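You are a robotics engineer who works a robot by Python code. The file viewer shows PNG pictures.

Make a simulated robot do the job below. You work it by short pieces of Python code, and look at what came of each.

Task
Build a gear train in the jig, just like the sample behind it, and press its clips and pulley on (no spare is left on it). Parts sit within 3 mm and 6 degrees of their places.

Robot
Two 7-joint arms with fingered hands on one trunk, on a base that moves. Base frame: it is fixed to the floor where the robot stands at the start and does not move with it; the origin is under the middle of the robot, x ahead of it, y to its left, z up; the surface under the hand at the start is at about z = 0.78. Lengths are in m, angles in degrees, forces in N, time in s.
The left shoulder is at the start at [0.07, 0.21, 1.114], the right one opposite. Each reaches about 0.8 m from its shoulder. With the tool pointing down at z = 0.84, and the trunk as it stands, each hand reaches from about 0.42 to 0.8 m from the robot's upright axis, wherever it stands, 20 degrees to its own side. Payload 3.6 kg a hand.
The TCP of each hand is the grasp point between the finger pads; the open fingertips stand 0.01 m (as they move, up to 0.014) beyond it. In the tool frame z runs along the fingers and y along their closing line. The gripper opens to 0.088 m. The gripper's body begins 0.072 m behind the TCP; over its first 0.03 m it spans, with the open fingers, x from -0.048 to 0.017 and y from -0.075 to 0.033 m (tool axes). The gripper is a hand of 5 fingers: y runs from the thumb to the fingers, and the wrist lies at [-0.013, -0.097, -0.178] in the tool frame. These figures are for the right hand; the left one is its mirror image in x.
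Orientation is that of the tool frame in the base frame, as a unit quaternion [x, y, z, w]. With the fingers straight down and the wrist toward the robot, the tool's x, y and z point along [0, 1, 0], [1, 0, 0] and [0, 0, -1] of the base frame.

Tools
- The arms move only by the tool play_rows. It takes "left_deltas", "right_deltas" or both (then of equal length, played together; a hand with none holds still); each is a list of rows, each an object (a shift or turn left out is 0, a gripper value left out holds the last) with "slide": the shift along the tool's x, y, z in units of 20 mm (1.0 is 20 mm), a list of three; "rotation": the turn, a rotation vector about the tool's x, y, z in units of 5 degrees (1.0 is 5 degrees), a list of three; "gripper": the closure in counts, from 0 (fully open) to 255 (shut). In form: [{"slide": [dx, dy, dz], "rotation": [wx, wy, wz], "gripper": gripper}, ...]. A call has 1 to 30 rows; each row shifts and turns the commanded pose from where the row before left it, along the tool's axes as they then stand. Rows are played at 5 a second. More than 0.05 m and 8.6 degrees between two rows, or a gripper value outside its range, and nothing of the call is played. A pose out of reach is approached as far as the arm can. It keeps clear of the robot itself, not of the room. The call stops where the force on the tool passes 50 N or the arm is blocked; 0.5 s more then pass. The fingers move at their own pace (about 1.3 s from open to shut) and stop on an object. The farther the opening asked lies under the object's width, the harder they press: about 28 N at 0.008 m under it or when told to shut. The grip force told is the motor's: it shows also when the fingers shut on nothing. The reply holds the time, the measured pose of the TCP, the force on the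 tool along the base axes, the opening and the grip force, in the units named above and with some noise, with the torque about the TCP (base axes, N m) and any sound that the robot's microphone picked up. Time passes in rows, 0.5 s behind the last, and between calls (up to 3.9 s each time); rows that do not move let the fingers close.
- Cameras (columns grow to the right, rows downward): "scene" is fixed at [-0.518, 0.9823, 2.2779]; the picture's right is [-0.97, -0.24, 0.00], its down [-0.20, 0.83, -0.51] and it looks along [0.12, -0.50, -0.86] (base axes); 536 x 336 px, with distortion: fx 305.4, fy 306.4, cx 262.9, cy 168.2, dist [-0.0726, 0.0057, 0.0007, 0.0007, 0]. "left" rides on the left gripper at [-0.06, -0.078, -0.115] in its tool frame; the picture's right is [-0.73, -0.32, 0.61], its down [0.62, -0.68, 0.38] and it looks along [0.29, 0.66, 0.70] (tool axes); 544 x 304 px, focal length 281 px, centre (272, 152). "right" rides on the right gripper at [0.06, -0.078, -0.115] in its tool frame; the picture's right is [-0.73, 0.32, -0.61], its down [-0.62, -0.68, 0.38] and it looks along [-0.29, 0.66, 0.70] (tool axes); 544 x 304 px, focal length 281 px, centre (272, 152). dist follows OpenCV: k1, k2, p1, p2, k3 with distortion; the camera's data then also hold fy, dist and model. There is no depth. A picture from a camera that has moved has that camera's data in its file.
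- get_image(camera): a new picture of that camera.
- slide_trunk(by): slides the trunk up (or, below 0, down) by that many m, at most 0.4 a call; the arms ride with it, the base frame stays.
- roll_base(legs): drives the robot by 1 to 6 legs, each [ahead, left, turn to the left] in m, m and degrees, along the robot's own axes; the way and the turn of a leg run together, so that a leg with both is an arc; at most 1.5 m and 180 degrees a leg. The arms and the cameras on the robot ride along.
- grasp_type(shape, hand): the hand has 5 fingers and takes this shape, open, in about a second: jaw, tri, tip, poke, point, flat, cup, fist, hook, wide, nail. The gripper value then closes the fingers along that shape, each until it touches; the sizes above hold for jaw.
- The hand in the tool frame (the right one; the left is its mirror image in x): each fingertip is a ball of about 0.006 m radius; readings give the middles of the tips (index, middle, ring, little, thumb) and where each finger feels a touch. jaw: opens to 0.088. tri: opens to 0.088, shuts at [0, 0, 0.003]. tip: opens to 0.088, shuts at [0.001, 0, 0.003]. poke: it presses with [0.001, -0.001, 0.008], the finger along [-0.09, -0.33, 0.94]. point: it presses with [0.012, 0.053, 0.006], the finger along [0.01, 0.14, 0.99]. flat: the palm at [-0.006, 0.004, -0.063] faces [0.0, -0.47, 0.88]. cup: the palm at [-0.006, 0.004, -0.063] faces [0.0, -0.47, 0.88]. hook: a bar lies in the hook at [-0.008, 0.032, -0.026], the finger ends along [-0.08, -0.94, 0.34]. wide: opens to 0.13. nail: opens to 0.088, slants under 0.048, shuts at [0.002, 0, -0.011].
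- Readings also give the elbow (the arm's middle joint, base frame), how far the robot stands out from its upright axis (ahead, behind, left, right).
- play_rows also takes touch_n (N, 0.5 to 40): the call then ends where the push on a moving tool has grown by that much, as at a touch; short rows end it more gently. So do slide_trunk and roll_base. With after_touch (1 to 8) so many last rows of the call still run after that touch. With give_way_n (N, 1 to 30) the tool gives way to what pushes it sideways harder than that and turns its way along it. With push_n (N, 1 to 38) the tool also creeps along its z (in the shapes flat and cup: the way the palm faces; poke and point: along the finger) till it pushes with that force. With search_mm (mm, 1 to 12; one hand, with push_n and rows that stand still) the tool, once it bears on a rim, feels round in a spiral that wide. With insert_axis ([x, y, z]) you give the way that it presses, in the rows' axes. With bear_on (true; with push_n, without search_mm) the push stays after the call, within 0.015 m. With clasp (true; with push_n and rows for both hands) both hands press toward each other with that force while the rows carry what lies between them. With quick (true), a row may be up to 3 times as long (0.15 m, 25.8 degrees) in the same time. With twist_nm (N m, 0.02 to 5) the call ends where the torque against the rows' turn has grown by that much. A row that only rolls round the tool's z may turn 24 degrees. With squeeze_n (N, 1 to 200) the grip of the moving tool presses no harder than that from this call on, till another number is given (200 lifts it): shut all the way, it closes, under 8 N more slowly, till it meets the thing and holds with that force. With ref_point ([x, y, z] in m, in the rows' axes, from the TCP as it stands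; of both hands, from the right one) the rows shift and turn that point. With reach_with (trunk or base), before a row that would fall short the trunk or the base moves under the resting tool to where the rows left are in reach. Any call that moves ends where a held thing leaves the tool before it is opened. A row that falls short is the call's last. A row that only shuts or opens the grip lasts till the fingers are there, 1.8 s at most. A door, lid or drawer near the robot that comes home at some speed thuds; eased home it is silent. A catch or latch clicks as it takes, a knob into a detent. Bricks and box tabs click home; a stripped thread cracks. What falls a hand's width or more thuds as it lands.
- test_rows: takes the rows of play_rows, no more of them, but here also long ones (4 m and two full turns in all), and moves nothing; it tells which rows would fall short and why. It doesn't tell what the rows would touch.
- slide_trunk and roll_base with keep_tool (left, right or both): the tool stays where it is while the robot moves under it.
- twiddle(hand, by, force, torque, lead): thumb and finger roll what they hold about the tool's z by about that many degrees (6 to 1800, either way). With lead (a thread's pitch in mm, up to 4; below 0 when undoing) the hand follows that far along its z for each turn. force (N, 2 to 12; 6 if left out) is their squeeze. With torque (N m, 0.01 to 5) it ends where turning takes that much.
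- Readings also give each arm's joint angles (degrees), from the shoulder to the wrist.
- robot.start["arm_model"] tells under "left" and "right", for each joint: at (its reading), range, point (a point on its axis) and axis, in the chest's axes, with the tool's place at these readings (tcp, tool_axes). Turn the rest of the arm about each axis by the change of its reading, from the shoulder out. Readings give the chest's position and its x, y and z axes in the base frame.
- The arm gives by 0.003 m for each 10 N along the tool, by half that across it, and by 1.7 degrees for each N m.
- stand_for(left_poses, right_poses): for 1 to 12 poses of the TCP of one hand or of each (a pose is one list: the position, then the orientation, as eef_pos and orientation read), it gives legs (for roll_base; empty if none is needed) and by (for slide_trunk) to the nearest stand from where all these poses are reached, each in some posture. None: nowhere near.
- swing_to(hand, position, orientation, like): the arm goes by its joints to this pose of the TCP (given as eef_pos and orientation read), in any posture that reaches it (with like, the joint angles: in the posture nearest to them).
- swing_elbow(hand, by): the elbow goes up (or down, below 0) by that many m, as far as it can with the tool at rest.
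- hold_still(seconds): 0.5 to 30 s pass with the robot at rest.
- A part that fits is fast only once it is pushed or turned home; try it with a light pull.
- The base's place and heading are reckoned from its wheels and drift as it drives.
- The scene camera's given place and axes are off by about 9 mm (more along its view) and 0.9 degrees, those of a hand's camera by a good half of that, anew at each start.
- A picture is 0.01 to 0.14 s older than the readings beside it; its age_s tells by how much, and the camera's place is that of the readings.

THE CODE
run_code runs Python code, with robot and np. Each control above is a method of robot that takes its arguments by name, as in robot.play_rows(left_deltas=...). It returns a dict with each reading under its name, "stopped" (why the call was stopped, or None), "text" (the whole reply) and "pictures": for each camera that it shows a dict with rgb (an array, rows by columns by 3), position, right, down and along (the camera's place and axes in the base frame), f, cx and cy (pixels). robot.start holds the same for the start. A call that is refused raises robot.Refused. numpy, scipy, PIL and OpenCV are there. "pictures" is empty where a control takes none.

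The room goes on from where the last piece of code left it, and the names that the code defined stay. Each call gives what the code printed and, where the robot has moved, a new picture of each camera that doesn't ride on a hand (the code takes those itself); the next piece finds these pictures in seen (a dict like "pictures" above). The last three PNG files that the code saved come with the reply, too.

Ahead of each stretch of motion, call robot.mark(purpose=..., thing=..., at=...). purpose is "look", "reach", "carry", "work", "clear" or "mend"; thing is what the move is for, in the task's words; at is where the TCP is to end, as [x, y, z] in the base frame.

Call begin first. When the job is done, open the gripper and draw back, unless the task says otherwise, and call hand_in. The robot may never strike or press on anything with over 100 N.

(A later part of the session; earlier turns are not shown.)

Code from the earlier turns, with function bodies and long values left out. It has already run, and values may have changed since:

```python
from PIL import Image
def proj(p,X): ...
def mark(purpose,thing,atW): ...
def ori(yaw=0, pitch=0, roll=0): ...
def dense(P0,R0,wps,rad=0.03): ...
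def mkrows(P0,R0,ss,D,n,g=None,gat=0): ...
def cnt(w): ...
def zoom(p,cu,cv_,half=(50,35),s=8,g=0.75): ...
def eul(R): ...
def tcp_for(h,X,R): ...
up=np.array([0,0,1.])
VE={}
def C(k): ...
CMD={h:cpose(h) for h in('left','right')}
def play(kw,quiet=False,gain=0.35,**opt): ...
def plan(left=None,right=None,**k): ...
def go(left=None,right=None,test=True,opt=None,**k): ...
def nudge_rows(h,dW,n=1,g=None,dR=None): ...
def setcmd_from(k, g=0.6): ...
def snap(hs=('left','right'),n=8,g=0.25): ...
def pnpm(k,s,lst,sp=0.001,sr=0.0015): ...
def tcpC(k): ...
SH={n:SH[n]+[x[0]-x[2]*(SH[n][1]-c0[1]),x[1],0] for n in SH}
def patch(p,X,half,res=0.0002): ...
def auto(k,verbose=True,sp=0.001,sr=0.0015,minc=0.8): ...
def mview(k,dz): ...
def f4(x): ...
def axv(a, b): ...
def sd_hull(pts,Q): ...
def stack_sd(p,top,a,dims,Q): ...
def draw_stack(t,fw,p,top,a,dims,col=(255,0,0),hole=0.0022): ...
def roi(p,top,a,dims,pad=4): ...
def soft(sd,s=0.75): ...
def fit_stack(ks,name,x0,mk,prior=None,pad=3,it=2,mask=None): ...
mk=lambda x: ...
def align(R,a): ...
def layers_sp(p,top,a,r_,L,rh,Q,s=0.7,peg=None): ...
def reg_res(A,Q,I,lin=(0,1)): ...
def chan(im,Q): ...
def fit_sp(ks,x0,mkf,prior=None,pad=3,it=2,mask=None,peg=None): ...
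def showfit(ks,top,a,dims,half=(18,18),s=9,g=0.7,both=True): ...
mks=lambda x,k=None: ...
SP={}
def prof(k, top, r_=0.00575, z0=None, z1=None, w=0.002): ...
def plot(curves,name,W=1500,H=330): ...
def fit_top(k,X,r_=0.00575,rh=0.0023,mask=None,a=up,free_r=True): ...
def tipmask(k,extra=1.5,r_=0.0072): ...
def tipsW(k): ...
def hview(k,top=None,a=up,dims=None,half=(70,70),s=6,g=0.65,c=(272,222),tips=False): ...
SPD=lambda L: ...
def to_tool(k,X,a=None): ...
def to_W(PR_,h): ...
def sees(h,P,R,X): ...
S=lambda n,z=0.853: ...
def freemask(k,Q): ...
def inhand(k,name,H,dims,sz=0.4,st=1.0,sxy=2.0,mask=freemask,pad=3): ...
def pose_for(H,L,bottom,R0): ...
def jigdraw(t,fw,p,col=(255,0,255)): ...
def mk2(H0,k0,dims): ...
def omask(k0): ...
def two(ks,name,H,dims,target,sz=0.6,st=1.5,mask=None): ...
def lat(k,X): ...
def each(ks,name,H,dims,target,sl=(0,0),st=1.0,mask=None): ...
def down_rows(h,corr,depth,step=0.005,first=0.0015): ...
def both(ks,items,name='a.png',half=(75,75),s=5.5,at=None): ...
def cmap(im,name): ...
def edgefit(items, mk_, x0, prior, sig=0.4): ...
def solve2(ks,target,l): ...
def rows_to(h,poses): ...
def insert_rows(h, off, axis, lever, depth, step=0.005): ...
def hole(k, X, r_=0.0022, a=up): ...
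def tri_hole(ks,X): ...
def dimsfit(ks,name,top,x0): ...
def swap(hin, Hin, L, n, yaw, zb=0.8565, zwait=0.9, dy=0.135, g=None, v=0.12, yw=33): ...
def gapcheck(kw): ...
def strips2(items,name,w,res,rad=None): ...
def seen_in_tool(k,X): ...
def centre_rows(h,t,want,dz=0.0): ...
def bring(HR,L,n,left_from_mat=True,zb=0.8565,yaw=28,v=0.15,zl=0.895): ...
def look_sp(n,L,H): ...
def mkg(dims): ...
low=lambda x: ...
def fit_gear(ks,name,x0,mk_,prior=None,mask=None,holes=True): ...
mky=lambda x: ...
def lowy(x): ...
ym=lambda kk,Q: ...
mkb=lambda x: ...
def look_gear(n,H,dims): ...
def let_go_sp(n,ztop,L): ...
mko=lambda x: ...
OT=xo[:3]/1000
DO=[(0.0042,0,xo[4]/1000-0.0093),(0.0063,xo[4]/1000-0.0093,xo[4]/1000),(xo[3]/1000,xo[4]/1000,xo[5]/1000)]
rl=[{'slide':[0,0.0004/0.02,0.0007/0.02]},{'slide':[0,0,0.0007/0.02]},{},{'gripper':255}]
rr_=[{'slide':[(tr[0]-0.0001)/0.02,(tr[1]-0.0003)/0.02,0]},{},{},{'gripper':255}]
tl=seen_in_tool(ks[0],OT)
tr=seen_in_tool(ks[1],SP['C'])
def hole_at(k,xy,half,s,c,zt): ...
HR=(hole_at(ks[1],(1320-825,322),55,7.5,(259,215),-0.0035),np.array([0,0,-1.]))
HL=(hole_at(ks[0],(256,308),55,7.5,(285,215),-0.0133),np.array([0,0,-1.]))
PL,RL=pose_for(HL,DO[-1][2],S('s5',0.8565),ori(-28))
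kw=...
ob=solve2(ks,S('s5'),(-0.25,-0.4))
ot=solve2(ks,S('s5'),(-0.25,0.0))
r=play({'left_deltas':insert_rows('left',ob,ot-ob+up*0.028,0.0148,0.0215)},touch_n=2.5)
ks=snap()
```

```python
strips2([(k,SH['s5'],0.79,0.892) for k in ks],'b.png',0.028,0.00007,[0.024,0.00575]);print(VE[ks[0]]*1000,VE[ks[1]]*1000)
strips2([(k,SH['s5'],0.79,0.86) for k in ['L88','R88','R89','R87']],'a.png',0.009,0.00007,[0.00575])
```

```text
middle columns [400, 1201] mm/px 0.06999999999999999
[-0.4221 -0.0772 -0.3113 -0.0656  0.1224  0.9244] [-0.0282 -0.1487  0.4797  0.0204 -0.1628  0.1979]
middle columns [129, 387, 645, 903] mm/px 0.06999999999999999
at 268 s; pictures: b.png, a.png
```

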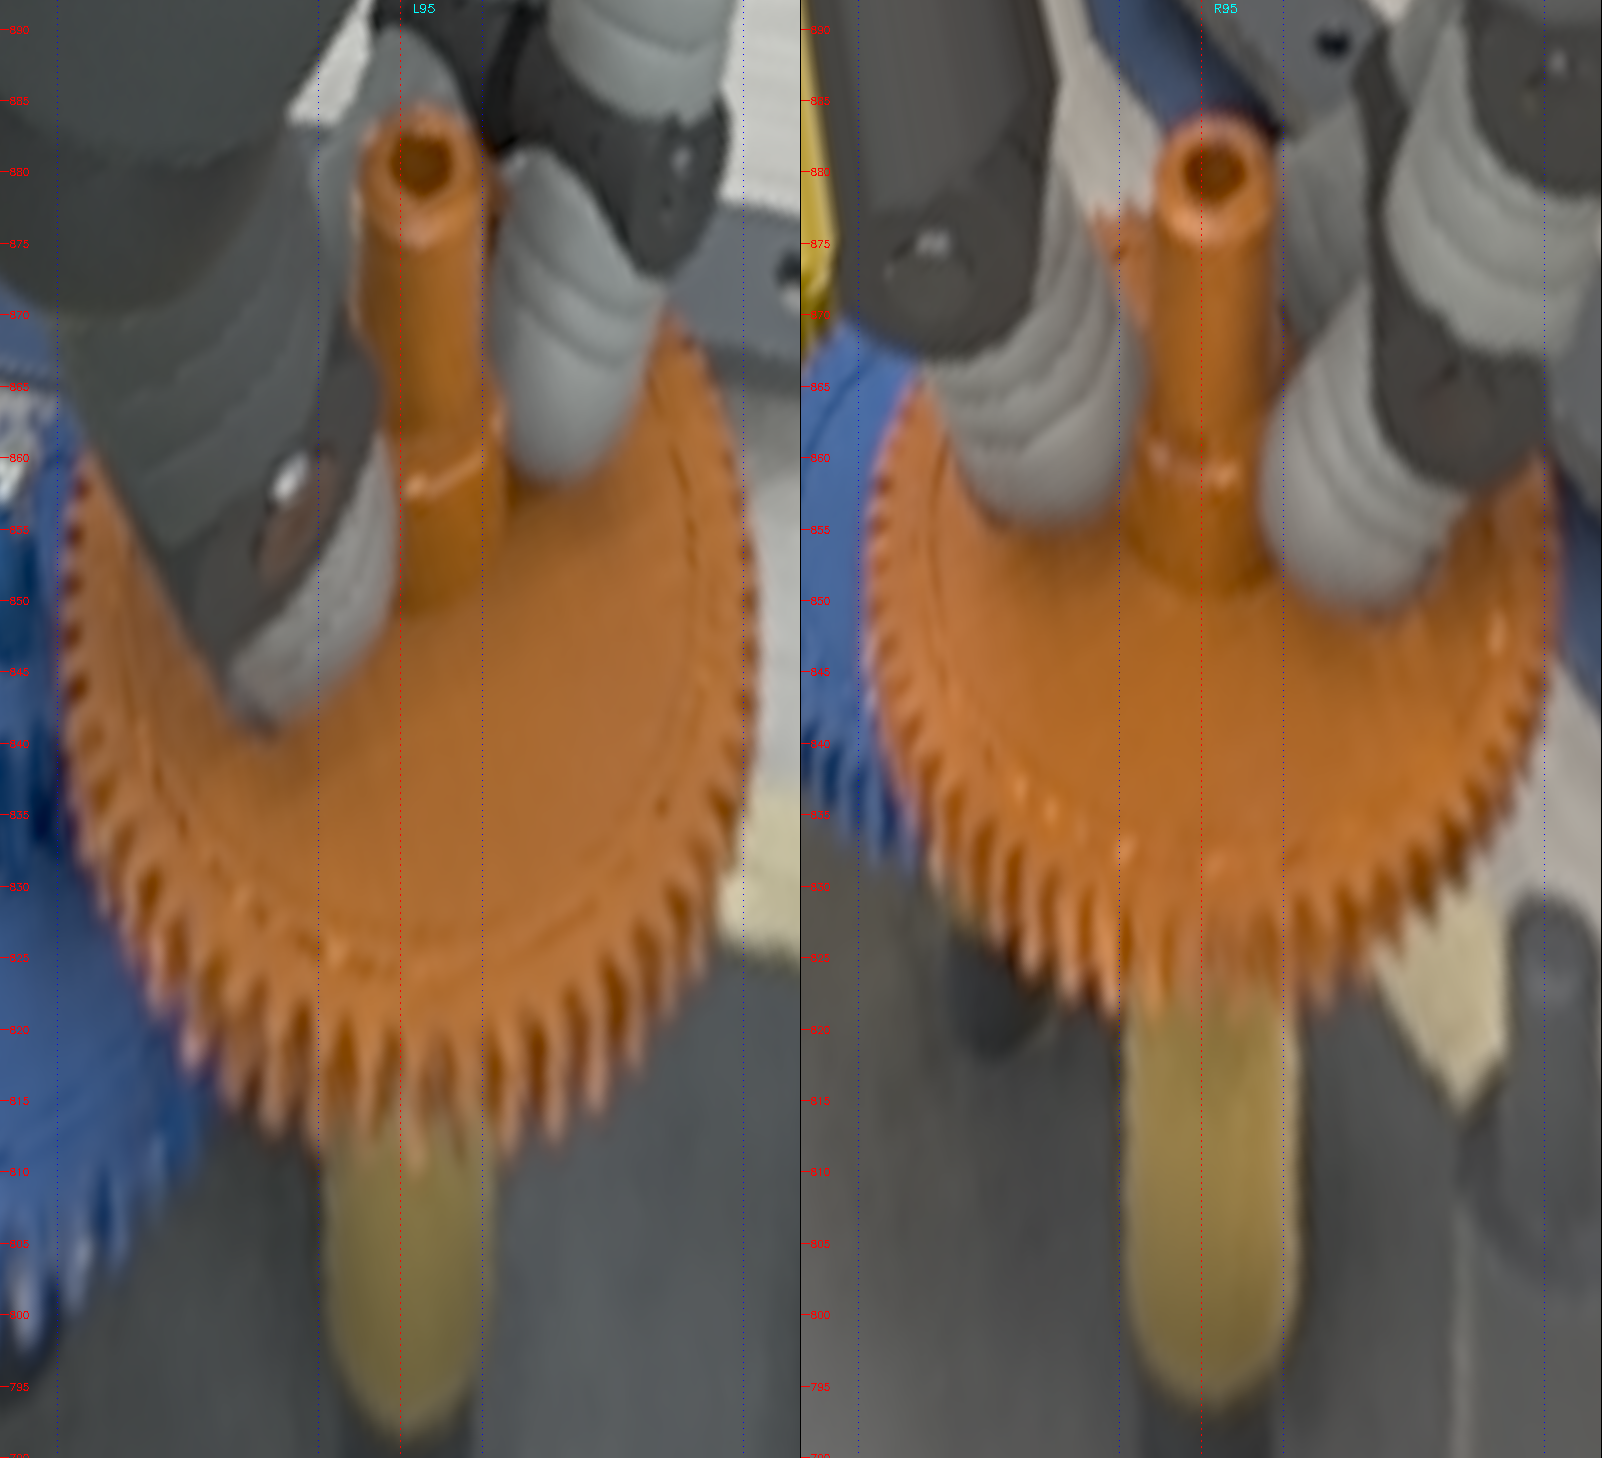

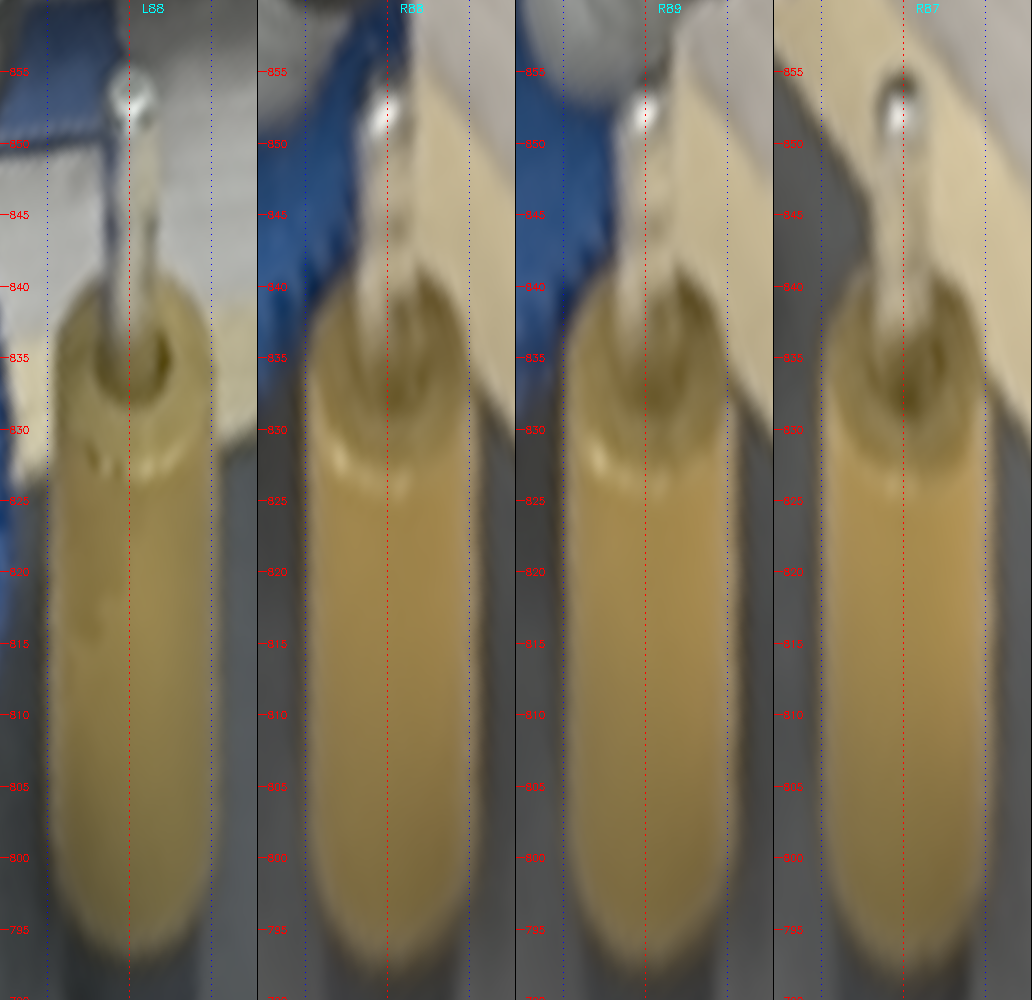

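```python
ob=solve2(ks,S('s5'),(0.2,0.5));ot=solve2(ks,S('s5'),(0.8,0.4));print(ob,ot)
r=play({'left_deltas':insert_rows('left',ob,ot-ob+up*0.028,0.0148,0.0172)},touch_n=4)
ks=snap()
for k in ks: auto(k,verbose=False)
both(ks,[(S('s5',0.8622),up,DO)],at=S('s5',0.843),half=(60,60),s=7);print(tcpC(ks[0])[0])
```

```text
[ 0.0005 -0.0001  0.    ] [-0.0001 -0.0008  0.    ]
   left rest-cmd mm [ 0.8  0.5 -0.2]
left P [ 0.4997 -0.0543  0.8502] [-27.9  -0.9   0.5] F [ 0.6 -0.5 -0.5] w 0.0015 gf 4.2 q [ 77.  20. -92. 104.  44. -67.  64.]
   tips [[-0.0086, 0.0087, 0.0047], [0.007, 0.0072, 0.0045], [-0.0015, -0.0096, 0.003]] touch [[-0.0064, 0.007, 0.0039], [0.0029, 0.0043, 0.0036], None, None, [-0.0017, -0.0043, 0.0032]]
t 269.6 []
views ['L96', 'R96']
[ 0.4987 -0.054   0.8508]
at 270 s; pictures: scene, a.png
```

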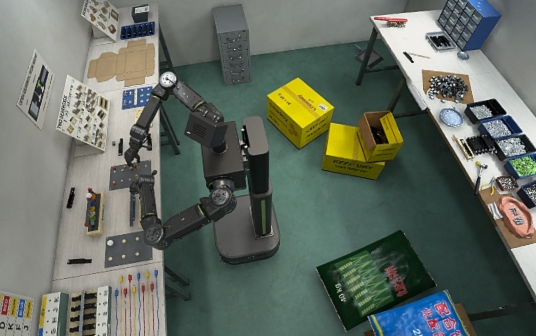

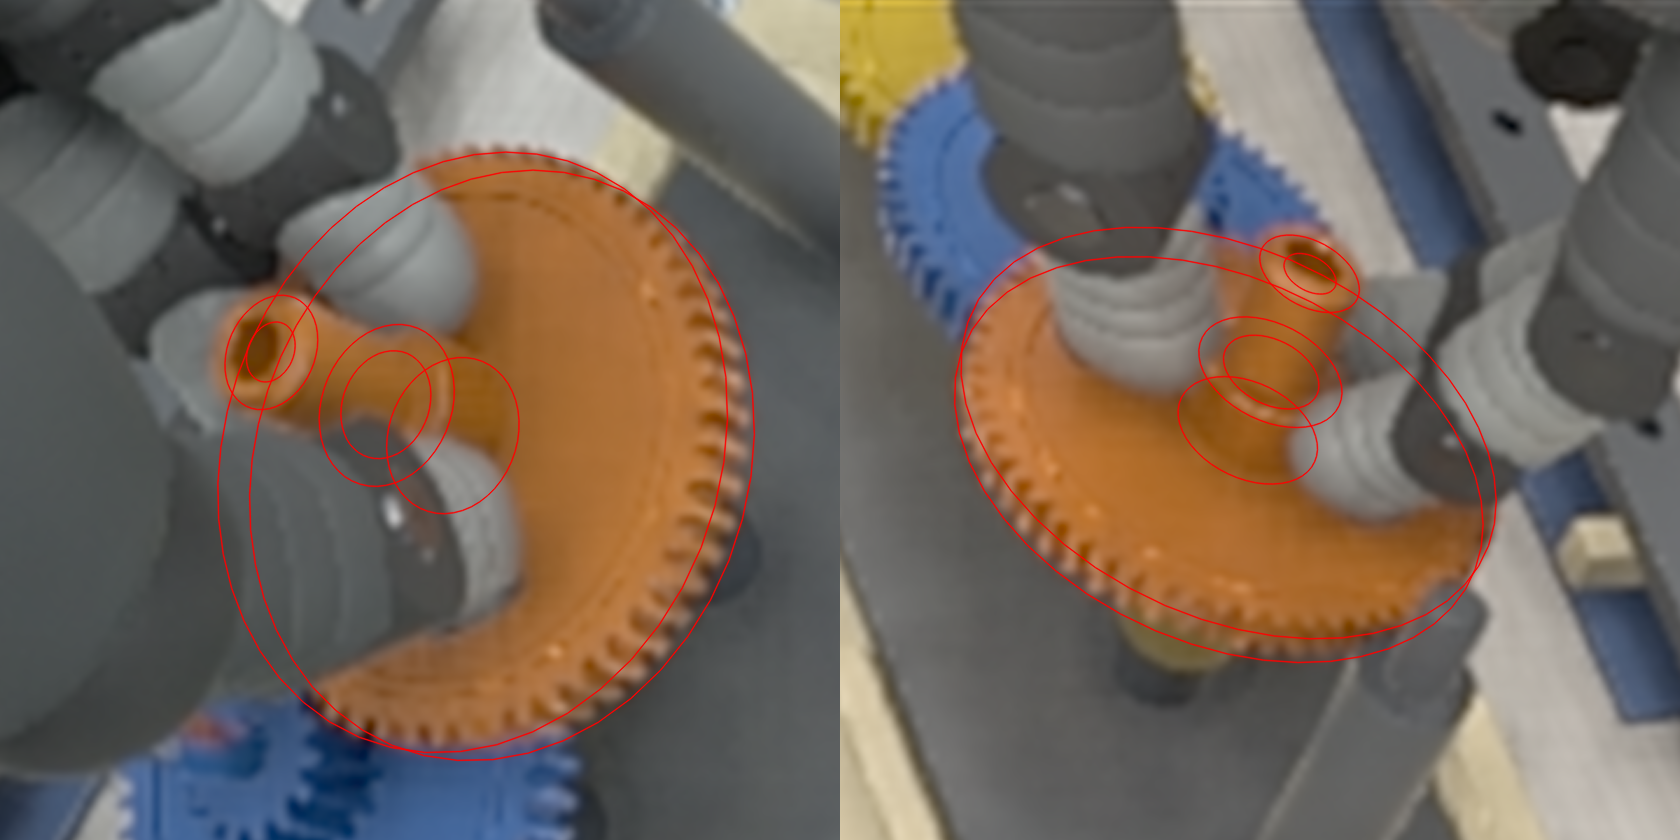

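```python
setcmd_from(ks[0]);setcmd_from(ks[1])
mark('clear','orange gear',CMD['left'][0]+[0,0,0.04])
r=play({'left_deltas':nudge_rows('left',[0,-0.0005,-0.001],1,cnt(0.018))},squeeze_n=4)
assert not r.get('left_touch') or not any(r['left_touch'])
k_=snap(('right',))[0];auto(k_,verbose=False);chk=zoom(C(k_),*proj(C(k_),S('s5',0.843)),(55,50),6,0.65);draw_stack(chk[0],chk[1],C(k_),S('s5',0.8622),up,DO);Image.fromarray(chk[0]).save('c.png')
PR,RR=pose_for(HR,0.032,S('s1',0.8575),ori(28));P0,R0=CMD['left'];P1,R1=CMD['right']
wl=[(np.r_[P0[:2],0.893],R0),(np.array([0.513,0.183,0.897]),ori(-33))];wr=[(np.array([0.503,-0.03,0.903]),RR),(PR+[0.001,-0.008,0.014],RR),(PR,RR)]
kw=plan(left=wl,right=wr,v=0.16,rad=0.012);n_=len(kw['left_deltas'])
ss,D=dense(P1,R1,wr,0.012);kw['right_deltas']=[{}]*3+mkrows(P1,R1,ss,D,n_);kw['left_deltas']+=[{}]*3
print(gapcheck(kw),robot.test_rows(**kw)['text'][:25]);assert min(gapcheck(kw))>128
mark('carry','spacer',PR);r=play(kw)
ks=look_sp('s1',0.032,HR)
```

```text
L96 marks-cmd [-0.4  0.7  0.5]
R96 marks-cmd [ 0.4 -0.3  0.5]
   left rest-cmd mm [-1.6 -0.4 -1.5]
left P [ 0.4973 -0.0551  0.848 ] [-28.   -0.8   0.6] F [ 0.6  0.9 -0.1] w 0.02 gf 0.7 q [ 77.  20. -92. 104.  43. -67.  64.]
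t 271.4 []
views ['R97']
[135, 135, 136, 156, 173, 183, 187, 191, 194, 198, 195, 184, 163, 145, 139, 137] every row is in reach
lef
   left rest-cmd mm [-0.1  0.5  2. ]   right rest-cmd mm [-1.6 -0.5 -1. ]
left P [0.5129 0.1835 0.899 ] [-33.1  -0.2   0.4] F [-0.2 -1.1 -0.6] w 0.0175 gf 0.1 q [ 82.  61. -88. 115.  68. -53.  27.]
right P [0.4972 0.0453 0.885 ] [28.2 -0.3  0.3] F [-0.6  0.9  0.7] w 0.0045 gf 2.7 q [ 101.   19. -112.  106. -124.   54. -104.]
   tips [[0.008, 0.0092, 0.0036], [-0.0087, 0.0072, 0.0044], [-0.0014, -0.0093, 0.0016]] touch [[0.0047, 0.0054, 0.0027], [-0.0041, 0.0046, 0.0032], None, None, [0.0, -0.0038, 0.0029]]
t 276.0 []
views ['L98', 'R98']
middle columns [200, 601] mm/px 0.06999999999999999
model top [-0.0007 -0.0002  0.889 ]
at 276 s; pictures: scene, c.png, b.png
```

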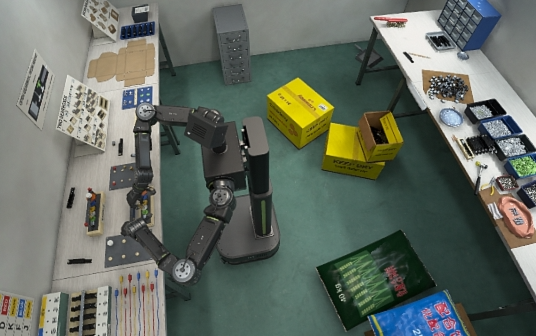

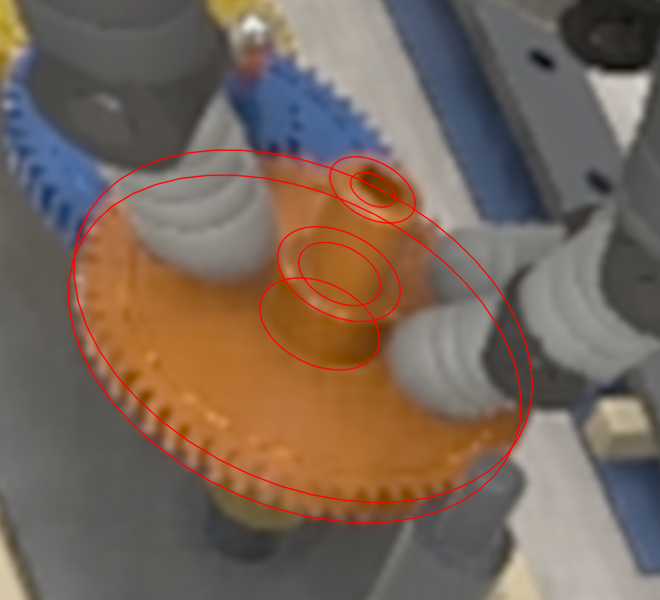

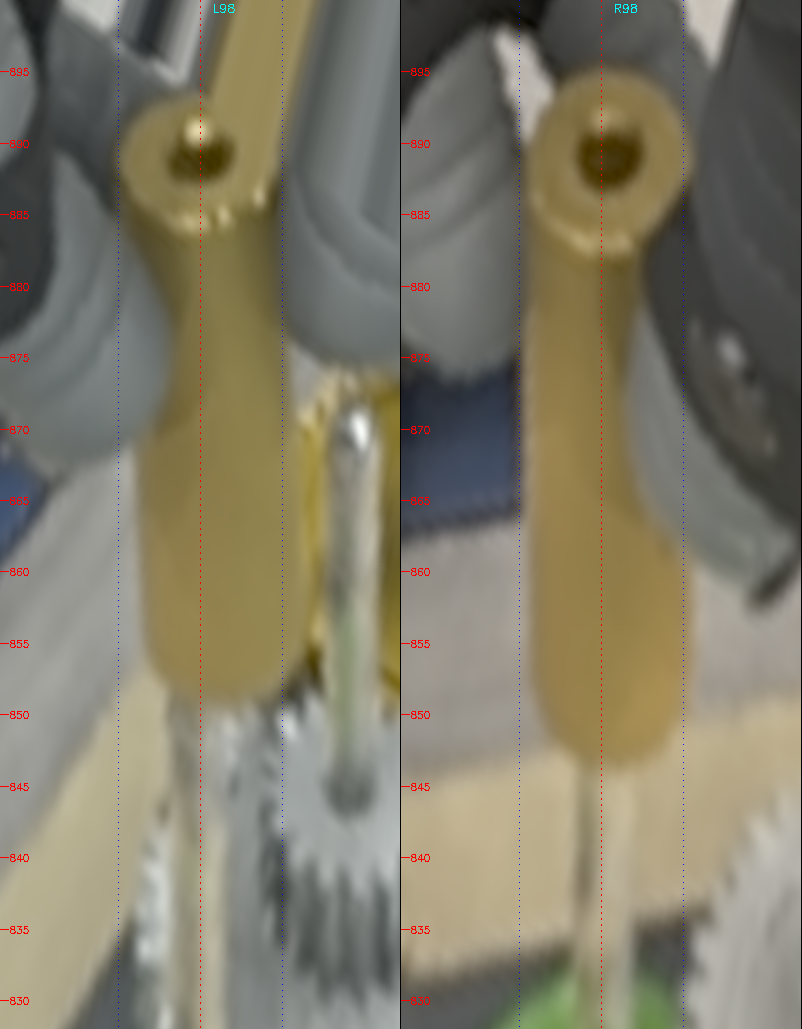

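```python
ob=solve2(ks,S('s1'),(1.75,0.5));ot=solve2(ks,S('s1'),(0.05,0.2));print(ob,ot)
mark('carry','spacer',np.r_[SH['s1'][:2],0.848])
r=play({'right_deltas':insert_rows('right',ob,ot-ob+up*0.032,0.0285,0.037)},touch_n=3)
ks=snap()
for k in ks: auto(k,verbose=False)
both(ks,[],at=S('s1',0.84),half=(60,60),s=6)
```

```text
[-0.002  -0.0002  0.    ] [ 0.0001 -0.0002  0.    ]
   right rest-cmd mm [-0.7 -0.7 -0.1]
right P [0.4977 0.0451 0.8485] [28.1 -1.9  3.1] F [-0.3 -0.3  0.1] w 0.0045 gf 2.9 q [  96.   17. -115.  106. -135.   54.  -98.]
   tips [[0.008, 0.0092, 0.0036], [-0.0087, 0.0072, 0.0044], [-0.0014, -0.0093, 0.0016]] touch [[0.0055, 0.0044, 0.0032], [-0.0045, 0.004, 0.0028], None, None, [-0.0002, -0.0034, 0.0032]]
t 278.7 []
views ['L99', 'R99']
at 279 s; pictures: scene, a.png
```

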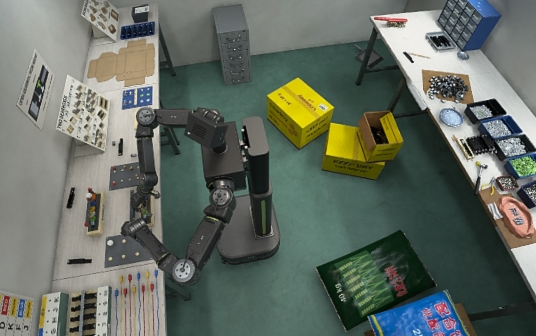

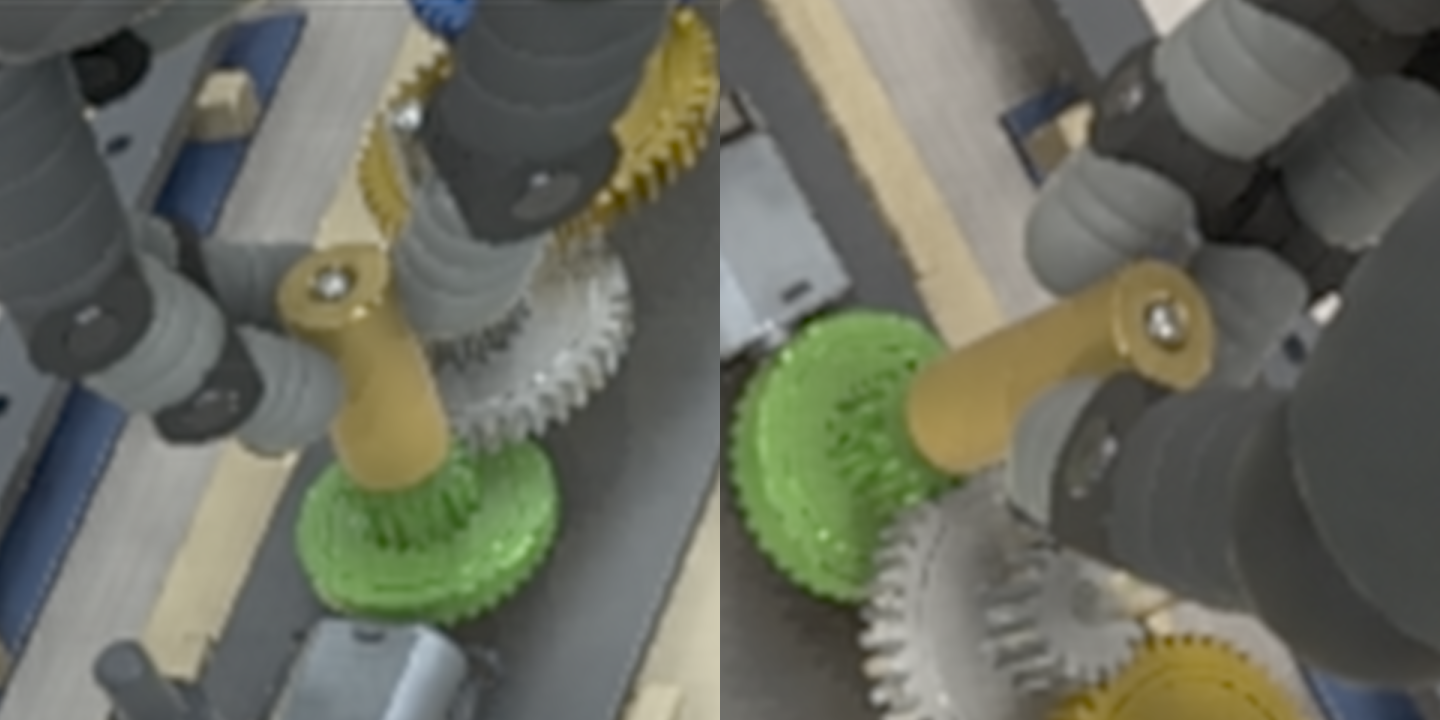

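```python
setcmd_from(ks[0]);setcmd_from(ks[1])
let_go_sp('s1',0.849,0.032)
for P in[(0.513,0.15,0.897),(0.513,0.15,0.92),(0.5,0.15,0.93),(0.513,0.145,0.93)]:
    for yw,ro in((-33,0),(-33,-8),(-40,-8)):
        print(P,yw,ro,'|',sees('left',P,ori(yw,0,ro),S('s2',0.882)),'|',sees('left',P,ori(yw,0,ro),S('s4',0.866)))
```

```text
L99 marks-cmd [-0.   0.1  0.1]
R99 marks-cmd [ 0.3  0.3 -0.2]
   right rest-cmd mm [-0.6 -0.7  0.1]
right P [0.4978 0.0451 0.8485] [28.1 -2.   3.1] F [-0.5  1.5  0.7] w 0.0158 gf 0.0 q [  96.   17. -115.  107. -135.   54.  -98.]
t 280.1 []
views ['L100']
(0.513, 0.15, 0.897) -33 0 | uv [398.  24.] dist 0.194 az -54 el 42 | uv [437. -27.] dist 0.238 az -63 el 38
(0.513, 0.15, 0.897) -33 -8 | uv [401.  45.] dist 0.204 az -60 el 42 | uv [436.   5.] dist 0.250 az -68 el 38
(0.513, 0.15, 0.897) -40 -8 | uv [378.  44.] dist 0.210 az -62 el 41 | uv [405.   7.] dist 0.257 az -69 el 36
(0.513, 0.15, 0.92) -33 0 | uv [409.  49.] dist 0.210 az -54 el 47 | uv [444.  -0.] dist 0.253 az -63 el 42
(0.513, 0.15, 0.92) -33 -8 | uv [407.  70.] dist 0.220 az -60 el 47 | uv [438.  30.] dist 0.264 az -68 el 42
(0.513, 0.15, 0.92) -40 -8 | uv [386.  68.] dist 0.226 az -62 el 45 | uv [409.  31.] dist 0.271 az -69 el 40
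(0.5, 0.15, 0.93) -33 0 | uv [394.  59.] dist 0.223 az -50 el 47 | uv [427.  13.] dist 0.264 az -60 el 43
(0.5, 0.15, 0.93) -33 -8 | uv [391.  78.] dist 0.232 az -56 el 47 | uv [422.  40.] dist 0.275 az -64 el 43
(0.5, 0.15, 0.93) -40 -8 | uv [371.  77.] dist 0.237 az -58 el 46 | uv [395.  41.] dist 0.282 az -66 el 41
(0.513, 0.145, 0.93) -33 0 | uv [410.  65.] dist 0.214 az -53 el 49 | uv [444.  16.] dist 0.256 az -63 el 44
(0.513, 0.145, 0.93) -33 -8 | uv [406.  85.] dist 0.224 az -59 el 49 | uv [437.  45.] dist 0.268 az -67 el 44
(0.513, 0.145, 0.93) -40 -8 | uv [386.  82.] dist 0.230 az -61 el 48 | uv [409.  44.] dist 0.275 az -69 el 43
at 280 s; pictures: scene, c.png
```

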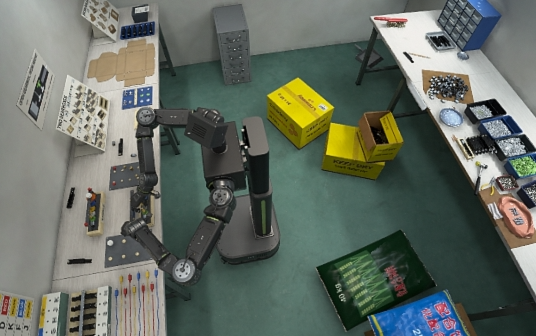

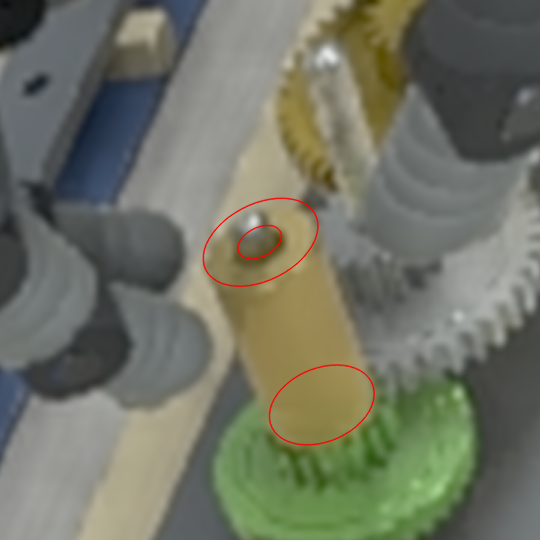

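```python
def to_spacer(n,X,yaw,L,left=None,hover=0.027):
    P1,R1=CMD['right'];RR=ori(yaw);PRh=tcp_for('right',X+[0,0,hover],RR)
    mark('reach','spacer',PRh)
    kw=plan(left=left,right=[(np.r_[P1[:2],0.885],R1),(np.array([0.35*P1[0]+0.65*PRh[0],-0.15,0.888]),ori(0.5*(28+yaw))),(PRh+[-0.003,0.005,0.022],RR),(PRh,RR)],v=0.17,rad=0.012,gr=cnt(0.018),gat=0.5)
    t=robot.test_rows(**kw)['text'];assert t.startswith('every'),t
    r=play(kw);k=snap(('right',))[0];auto(k);return k,RR
SP['E']=np.array([0.5746,-0.2383,0.810])
k,RR=to_spacer('E',SP['E'],30,0.024,left=[(np.array([0.513,0.148,0.915]),ori(-33,0,-8))])
tE,rr=fit_top(k,SP['E'],mask=tipmask(k));print(tE,rr)
Image.fromarray(hview(k,tE,up,SPD(0.024),half=(100,70),s=6,c=(240,222))).save('a.png')
```

```text
left rest-cmd mm [ 0.7 -0.7 -0.1]   right rest-cmd mm [-0.9 -0.1 -0.7]
left P [0.5137 0.1473 0.9149] [-33.1  -8.   -0.2] F [-0.6  0.3  0.8] w 0.0175 gf 0.1 q [ 82.  57. -85. 112.  76. -53.  28.]
right P [ 0.5726 -0.239   0.839 ] [29.5 -0.1 -0. ] F [0.2 1.  0.9] w 0.0167 gf 0.1 q [ 100.   53. -123.   95.  -97.   28. -162.]
t 284.2 []
views ['R101']
R101 fix [ 0.4 -0.1 -0.1  0.2  0.7 -0.8] {'jfr': (0.97, 0.1), 'mRfl': (0.95, 0.5), 'bR': (0.85, 0.4)}
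[ 0.5754 -0.2377  0.81  ] [5.7382 2.4197]
at 284 s; pictures: scene, a.png
```

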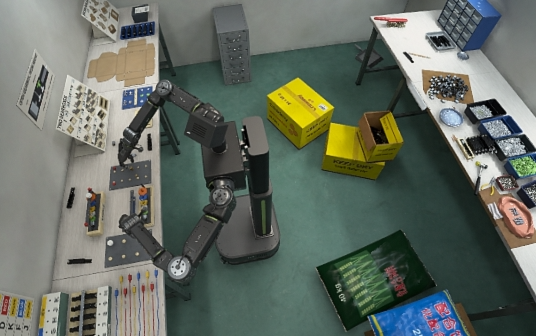

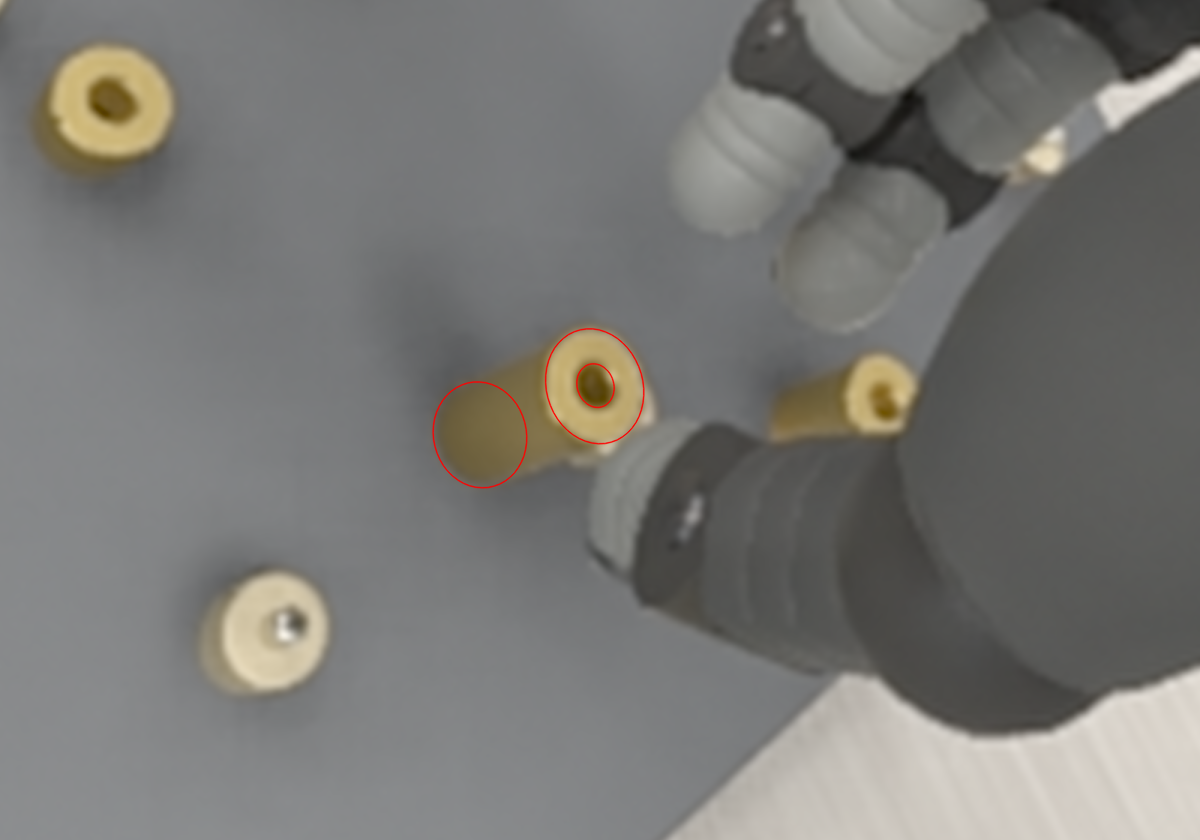

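```python
def pinch_sp(k,X,RR,L,deep):
    setcmd_from(k,0.7);PR=tcp_for('right',X-[0,0,deep],RR)+RR@[0,0.0005,0];mark('reach','spacer',PR)
    r=go(right=[(PR,RR)],v=0.05)
    k=snap(('right',))[0];auto(k);tr=seen_in_tool(k,X);im1=hview(k,X,up,SPD(L),half=(45,45),s=8,c=(259,215))
    assert np.hypot(*tr[:2])<0.003
    setcmd_from(k);r=play({'right_deltas':centre_rows('right',tr,(0.0002,0.0006))},squeeze_n=4)
    k=snap(('right',))[0];auto(k,verbose=False);P,R=tcpC(k);H=(np.array([0.0003,0.0006,(R.T@(X-P))[2]]),np.array([0,0,-1.]))
    Image.fromarray(np.hstack([im1,hview(k,*to_W((P,R),H),SPD(L),half=(45,45),s=8,c=(259,215))])).save('a.png');print(H);return H,k
SP['E']=tE.copy();HR,k=pinch_sp(k,SP['E'],RR,0.024,0.0045)
```

```text
R101 marks-cmd [ 0.2 -0.2 -0.2]
   right rest-cmd mm [0.1 0.7 0.2]
right P [ 0.5748 -0.2373  0.8084] [30.1  0.4  0.2] F [-0.   0.1  0. ] w 0.0167 gf 0.0 q [  96.   51. -123.   92.  -98.   24. -163.]
t 285.5 []
views ['R102']
R102 fix [ 0.2  0.3  0.7  0.2 -0.3 -0. ] {'jfr': (0.97, 0.0), 'mRfl': (0.93, 0.0)}
R102 bore in tool [-0.49  0.01 -1.04] W [ 0.5753 -0.2377  0.81  ]
R102 marks-cmd [0.2 0.4 0.7]
   right rest-cmd mm [ 0.3  1.1 -0. ]
right P [ 0.575  -0.2373  0.8086] [30.2  0.3  0.2] F [-0.5  0.4 -0.4] w 0.0039 gf 3.0 q [  96.   52. -123.   92.  -98.   25. -163.]
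   tips [[0.007, 0.0084, 0.0043], [-0.0073, 0.0084, 0.0037], [-0.0002, -0.0082, 0.0025]] touch [[0.0043, 0.0067, 0.0039], [-0.0047, 0.0048, 0.0031], None, None, [0.0016, -0.0035, 0.0026]]
t 287.0 []
views ['R103']
(array([ 0.0003,  0.0006, -0.0011]), array([ 0.,  0., -1.]))
at 287 s; pictures: scene, a.png
```

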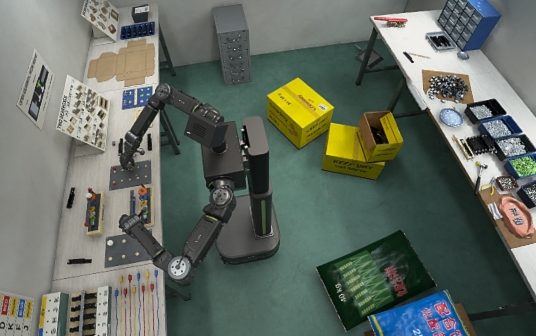

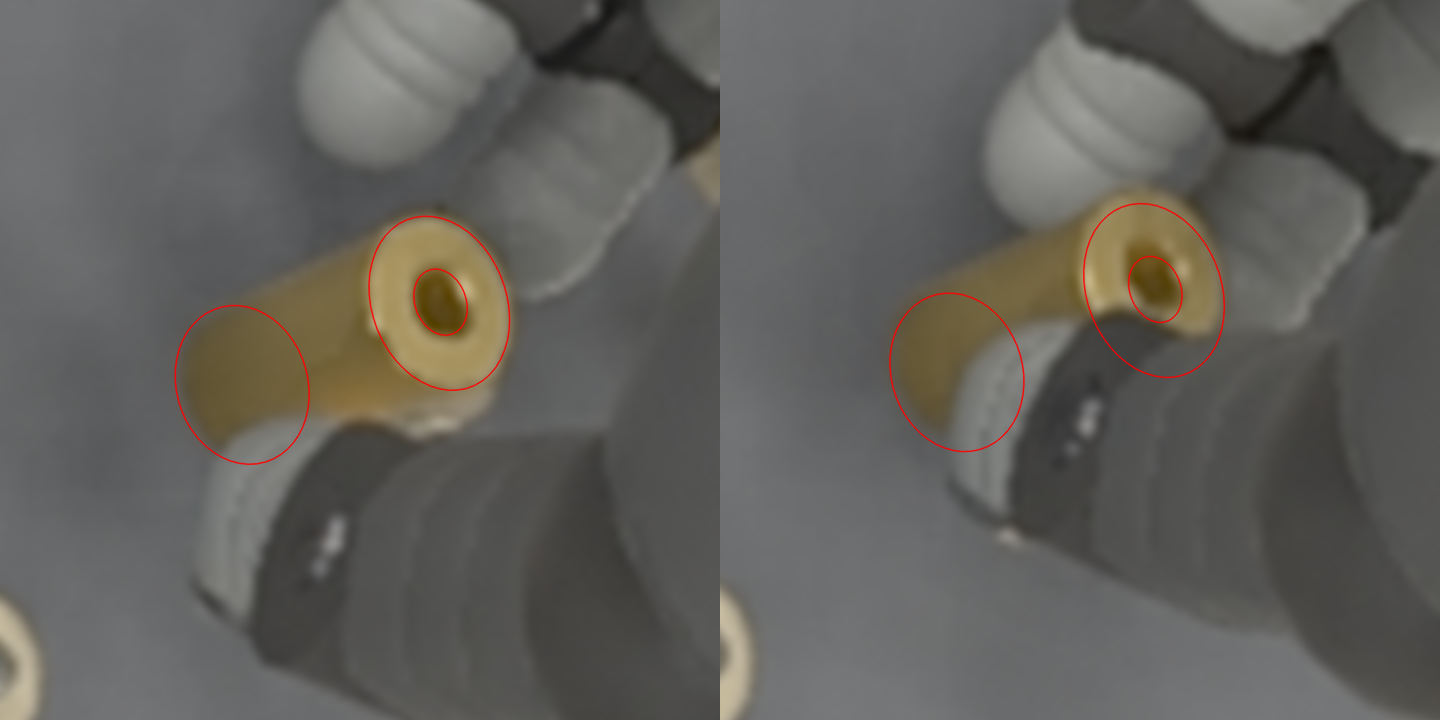

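```python
def carry_sp(H,L,n,yaw=28,zb=0.8575):
    PR,RR=pose_for(H,L,S(n,zb),ori(yaw));P1,R1=CMD['right'];zt=PR[2]+0.014
    mark('carry','spacer',PR)
    r=go(right=[(P1+[0,0,0.04],R1),(np.array([0.55,-0.13,zt]),ori(0.5*(yaw+eul(R1)[0]))),(PR+[0.006,-0.012,0.014],RR),(PR,RR)],v=0.16,rad=0.02)
    assert not r['stopped']
    return look_sp(n,L,H)
HR=(HR[0]+[0.0003,0.0005,0],HR[1]);ks=carry_sp(HR,0.024,'s2')
```

```text
right rest-cmd mm [ 1.7  1.5 -1.1]
right P [0.5001 0.0259 0.8792] [28.4 -0.1 -0.1] F [ 0.1  0.  -0.3] w 0.0032 gf 3.9 q [ 101.   22. -113.  108. -125.   52. -106.]
   tips [[0.0077, 0.0082, 0.0045], [-0.0067, 0.0068, 0.003], [-0.0002, -0.0082, 0.0025]] touch [[0.0041, 0.006, 0.0034], [-0.0048, 0.0053, 0.0029], None, None, [0.0012, -0.0044, 0.0027]]
t 290.6 []
views ['L104', 'R104']
middle columns [200, 601] mm/px 0.06999999999999999
model top [0.0007 0.0007 0.8797]
at 291 s; pictures: scene, b.png
```

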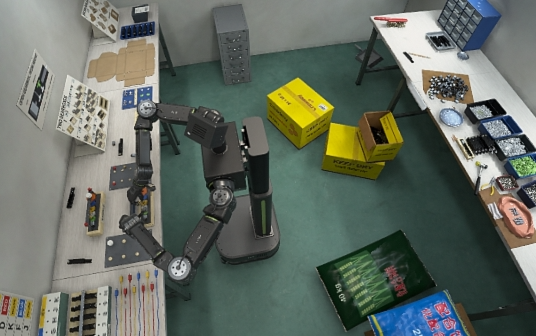

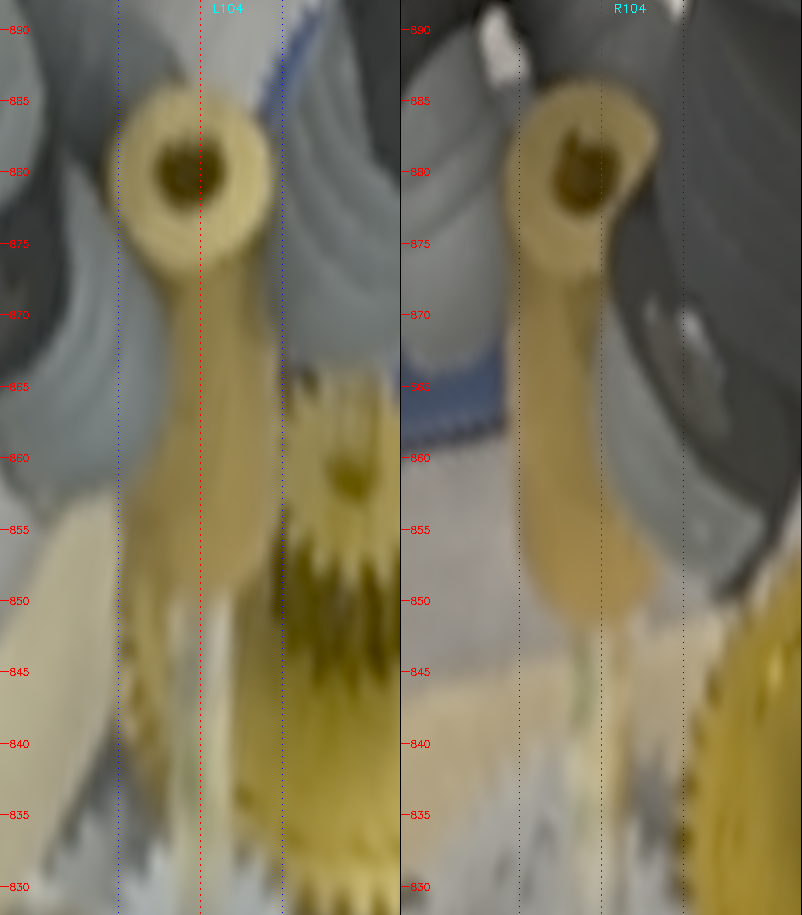

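```python
def thread(ks,n,bot,top,L,lever,depth,touch=3):
    ob=solve2(ks,S(n),bot);ot=solve2(ks,S(n),top);print(ob,ot)
    mark('carry','spacer',np.r_[SH[n][:2],CMD['right'][0][2]-depth])
    r=play({'right_deltas':insert_rows('right',ob,ot-ob+up*L,lever,depth)},touch_n=touch)
    ks=snap()
    for k in ks: auto(k,verbose=False)
    both(ks,[],at=S(n,0.848),half=(50,50),s=6);return ks,r
ks,r=thread(ks,'s2',(0,-0.25),(-0.7,-1.1),0.024,0.023,0.019)
```

```text
[-0.0002  0.0003  0.    ] [0.0002 0.0011 0.    ]
   right rest-cmd mm [-1.5 -0.2 -1.3]
right P [0.4974 0.0237 0.8597] [28.2  1.2  1.5] F [0.5 1.8 0.6] w 0.0026 gf 3.1 q [  98.   23. -114.  109. -131.   51. -102.]
   tips [[0.0084, 0.0085, 0.004], [-0.0066, 0.0083, 0.0033], [0.0012, -0.009, 0.0021]] touch [[0.0048, 0.0065, 0.0037], [-0.0044, 0.0045, 0.0028], None, None, [0.0007, -0.0045, 0.003]]
t 293.2 []
views ['L105', 'R105']
at 293 s; pictures: scene, a.png
```

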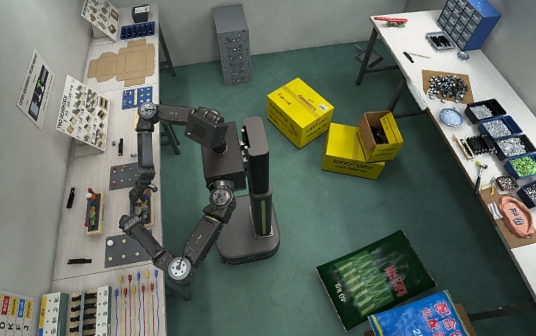

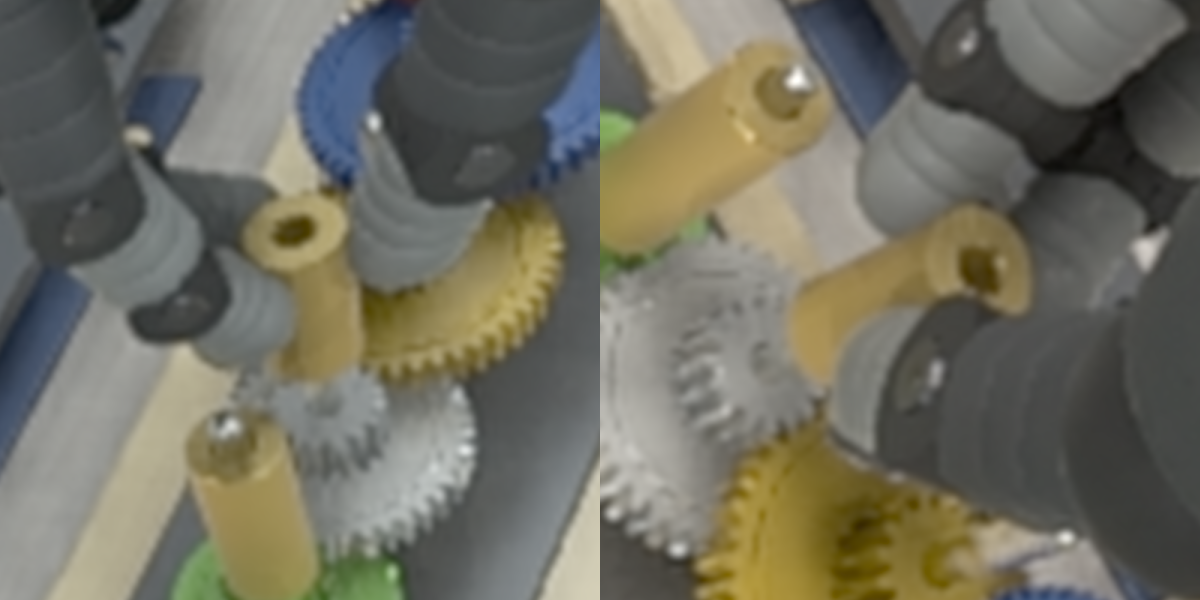

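```python
setcmd_from(ks[1]);let_go_sp('s2',0.8485,0.024)
SP['D']=np.array([0.6159,-0.2596,0.802])
k,RR=to_spacer('D',SP['D'],-18,0.016)
tD,rr=fit_top(k,SP['D'],mask=tipmask(k));print(tD,rr)
Image.fromarray(hview(k,tD,up,SPD(0.016),half=(110,80),s=5,c=(240,215))).save('a.png')
```

```text
R105 marks-cmd [-0.2 -0.7 -0.9]
   right rest-cmd mm [-0.1 -1.1  0. ]
right P [0.4981 0.0222 0.86  ] [28.1  1.2  1.6] F [-0.   0.7 -0.5] w 0.0158 gf 0.0 q [  98.   23. -114.  109. -131.   51. -102.]
t 294.8 []
views ['L106']
   right rest-cmd mm [ 0.3 -1.   0.9]
right P [ 0.6151 -0.2602  0.8326] [-17.9  -0.1   0. ] F [-0.4 -0.1  0.5] w 0.0165 gf 0.0 q [  96.   44. -119.   90. -126.   54.  -97.]
t 298.3 []
views ['R107']
R107 fix [-0.  -0.7 -0.2 -0.2  0.1 -0.2] {'mRfl': (0.99, 0.0)}
[ 0.6163 -0.2573  0.802 ] [5.7044 4.8386]
at 298 s; pictures: scene, c.png, a.png
```

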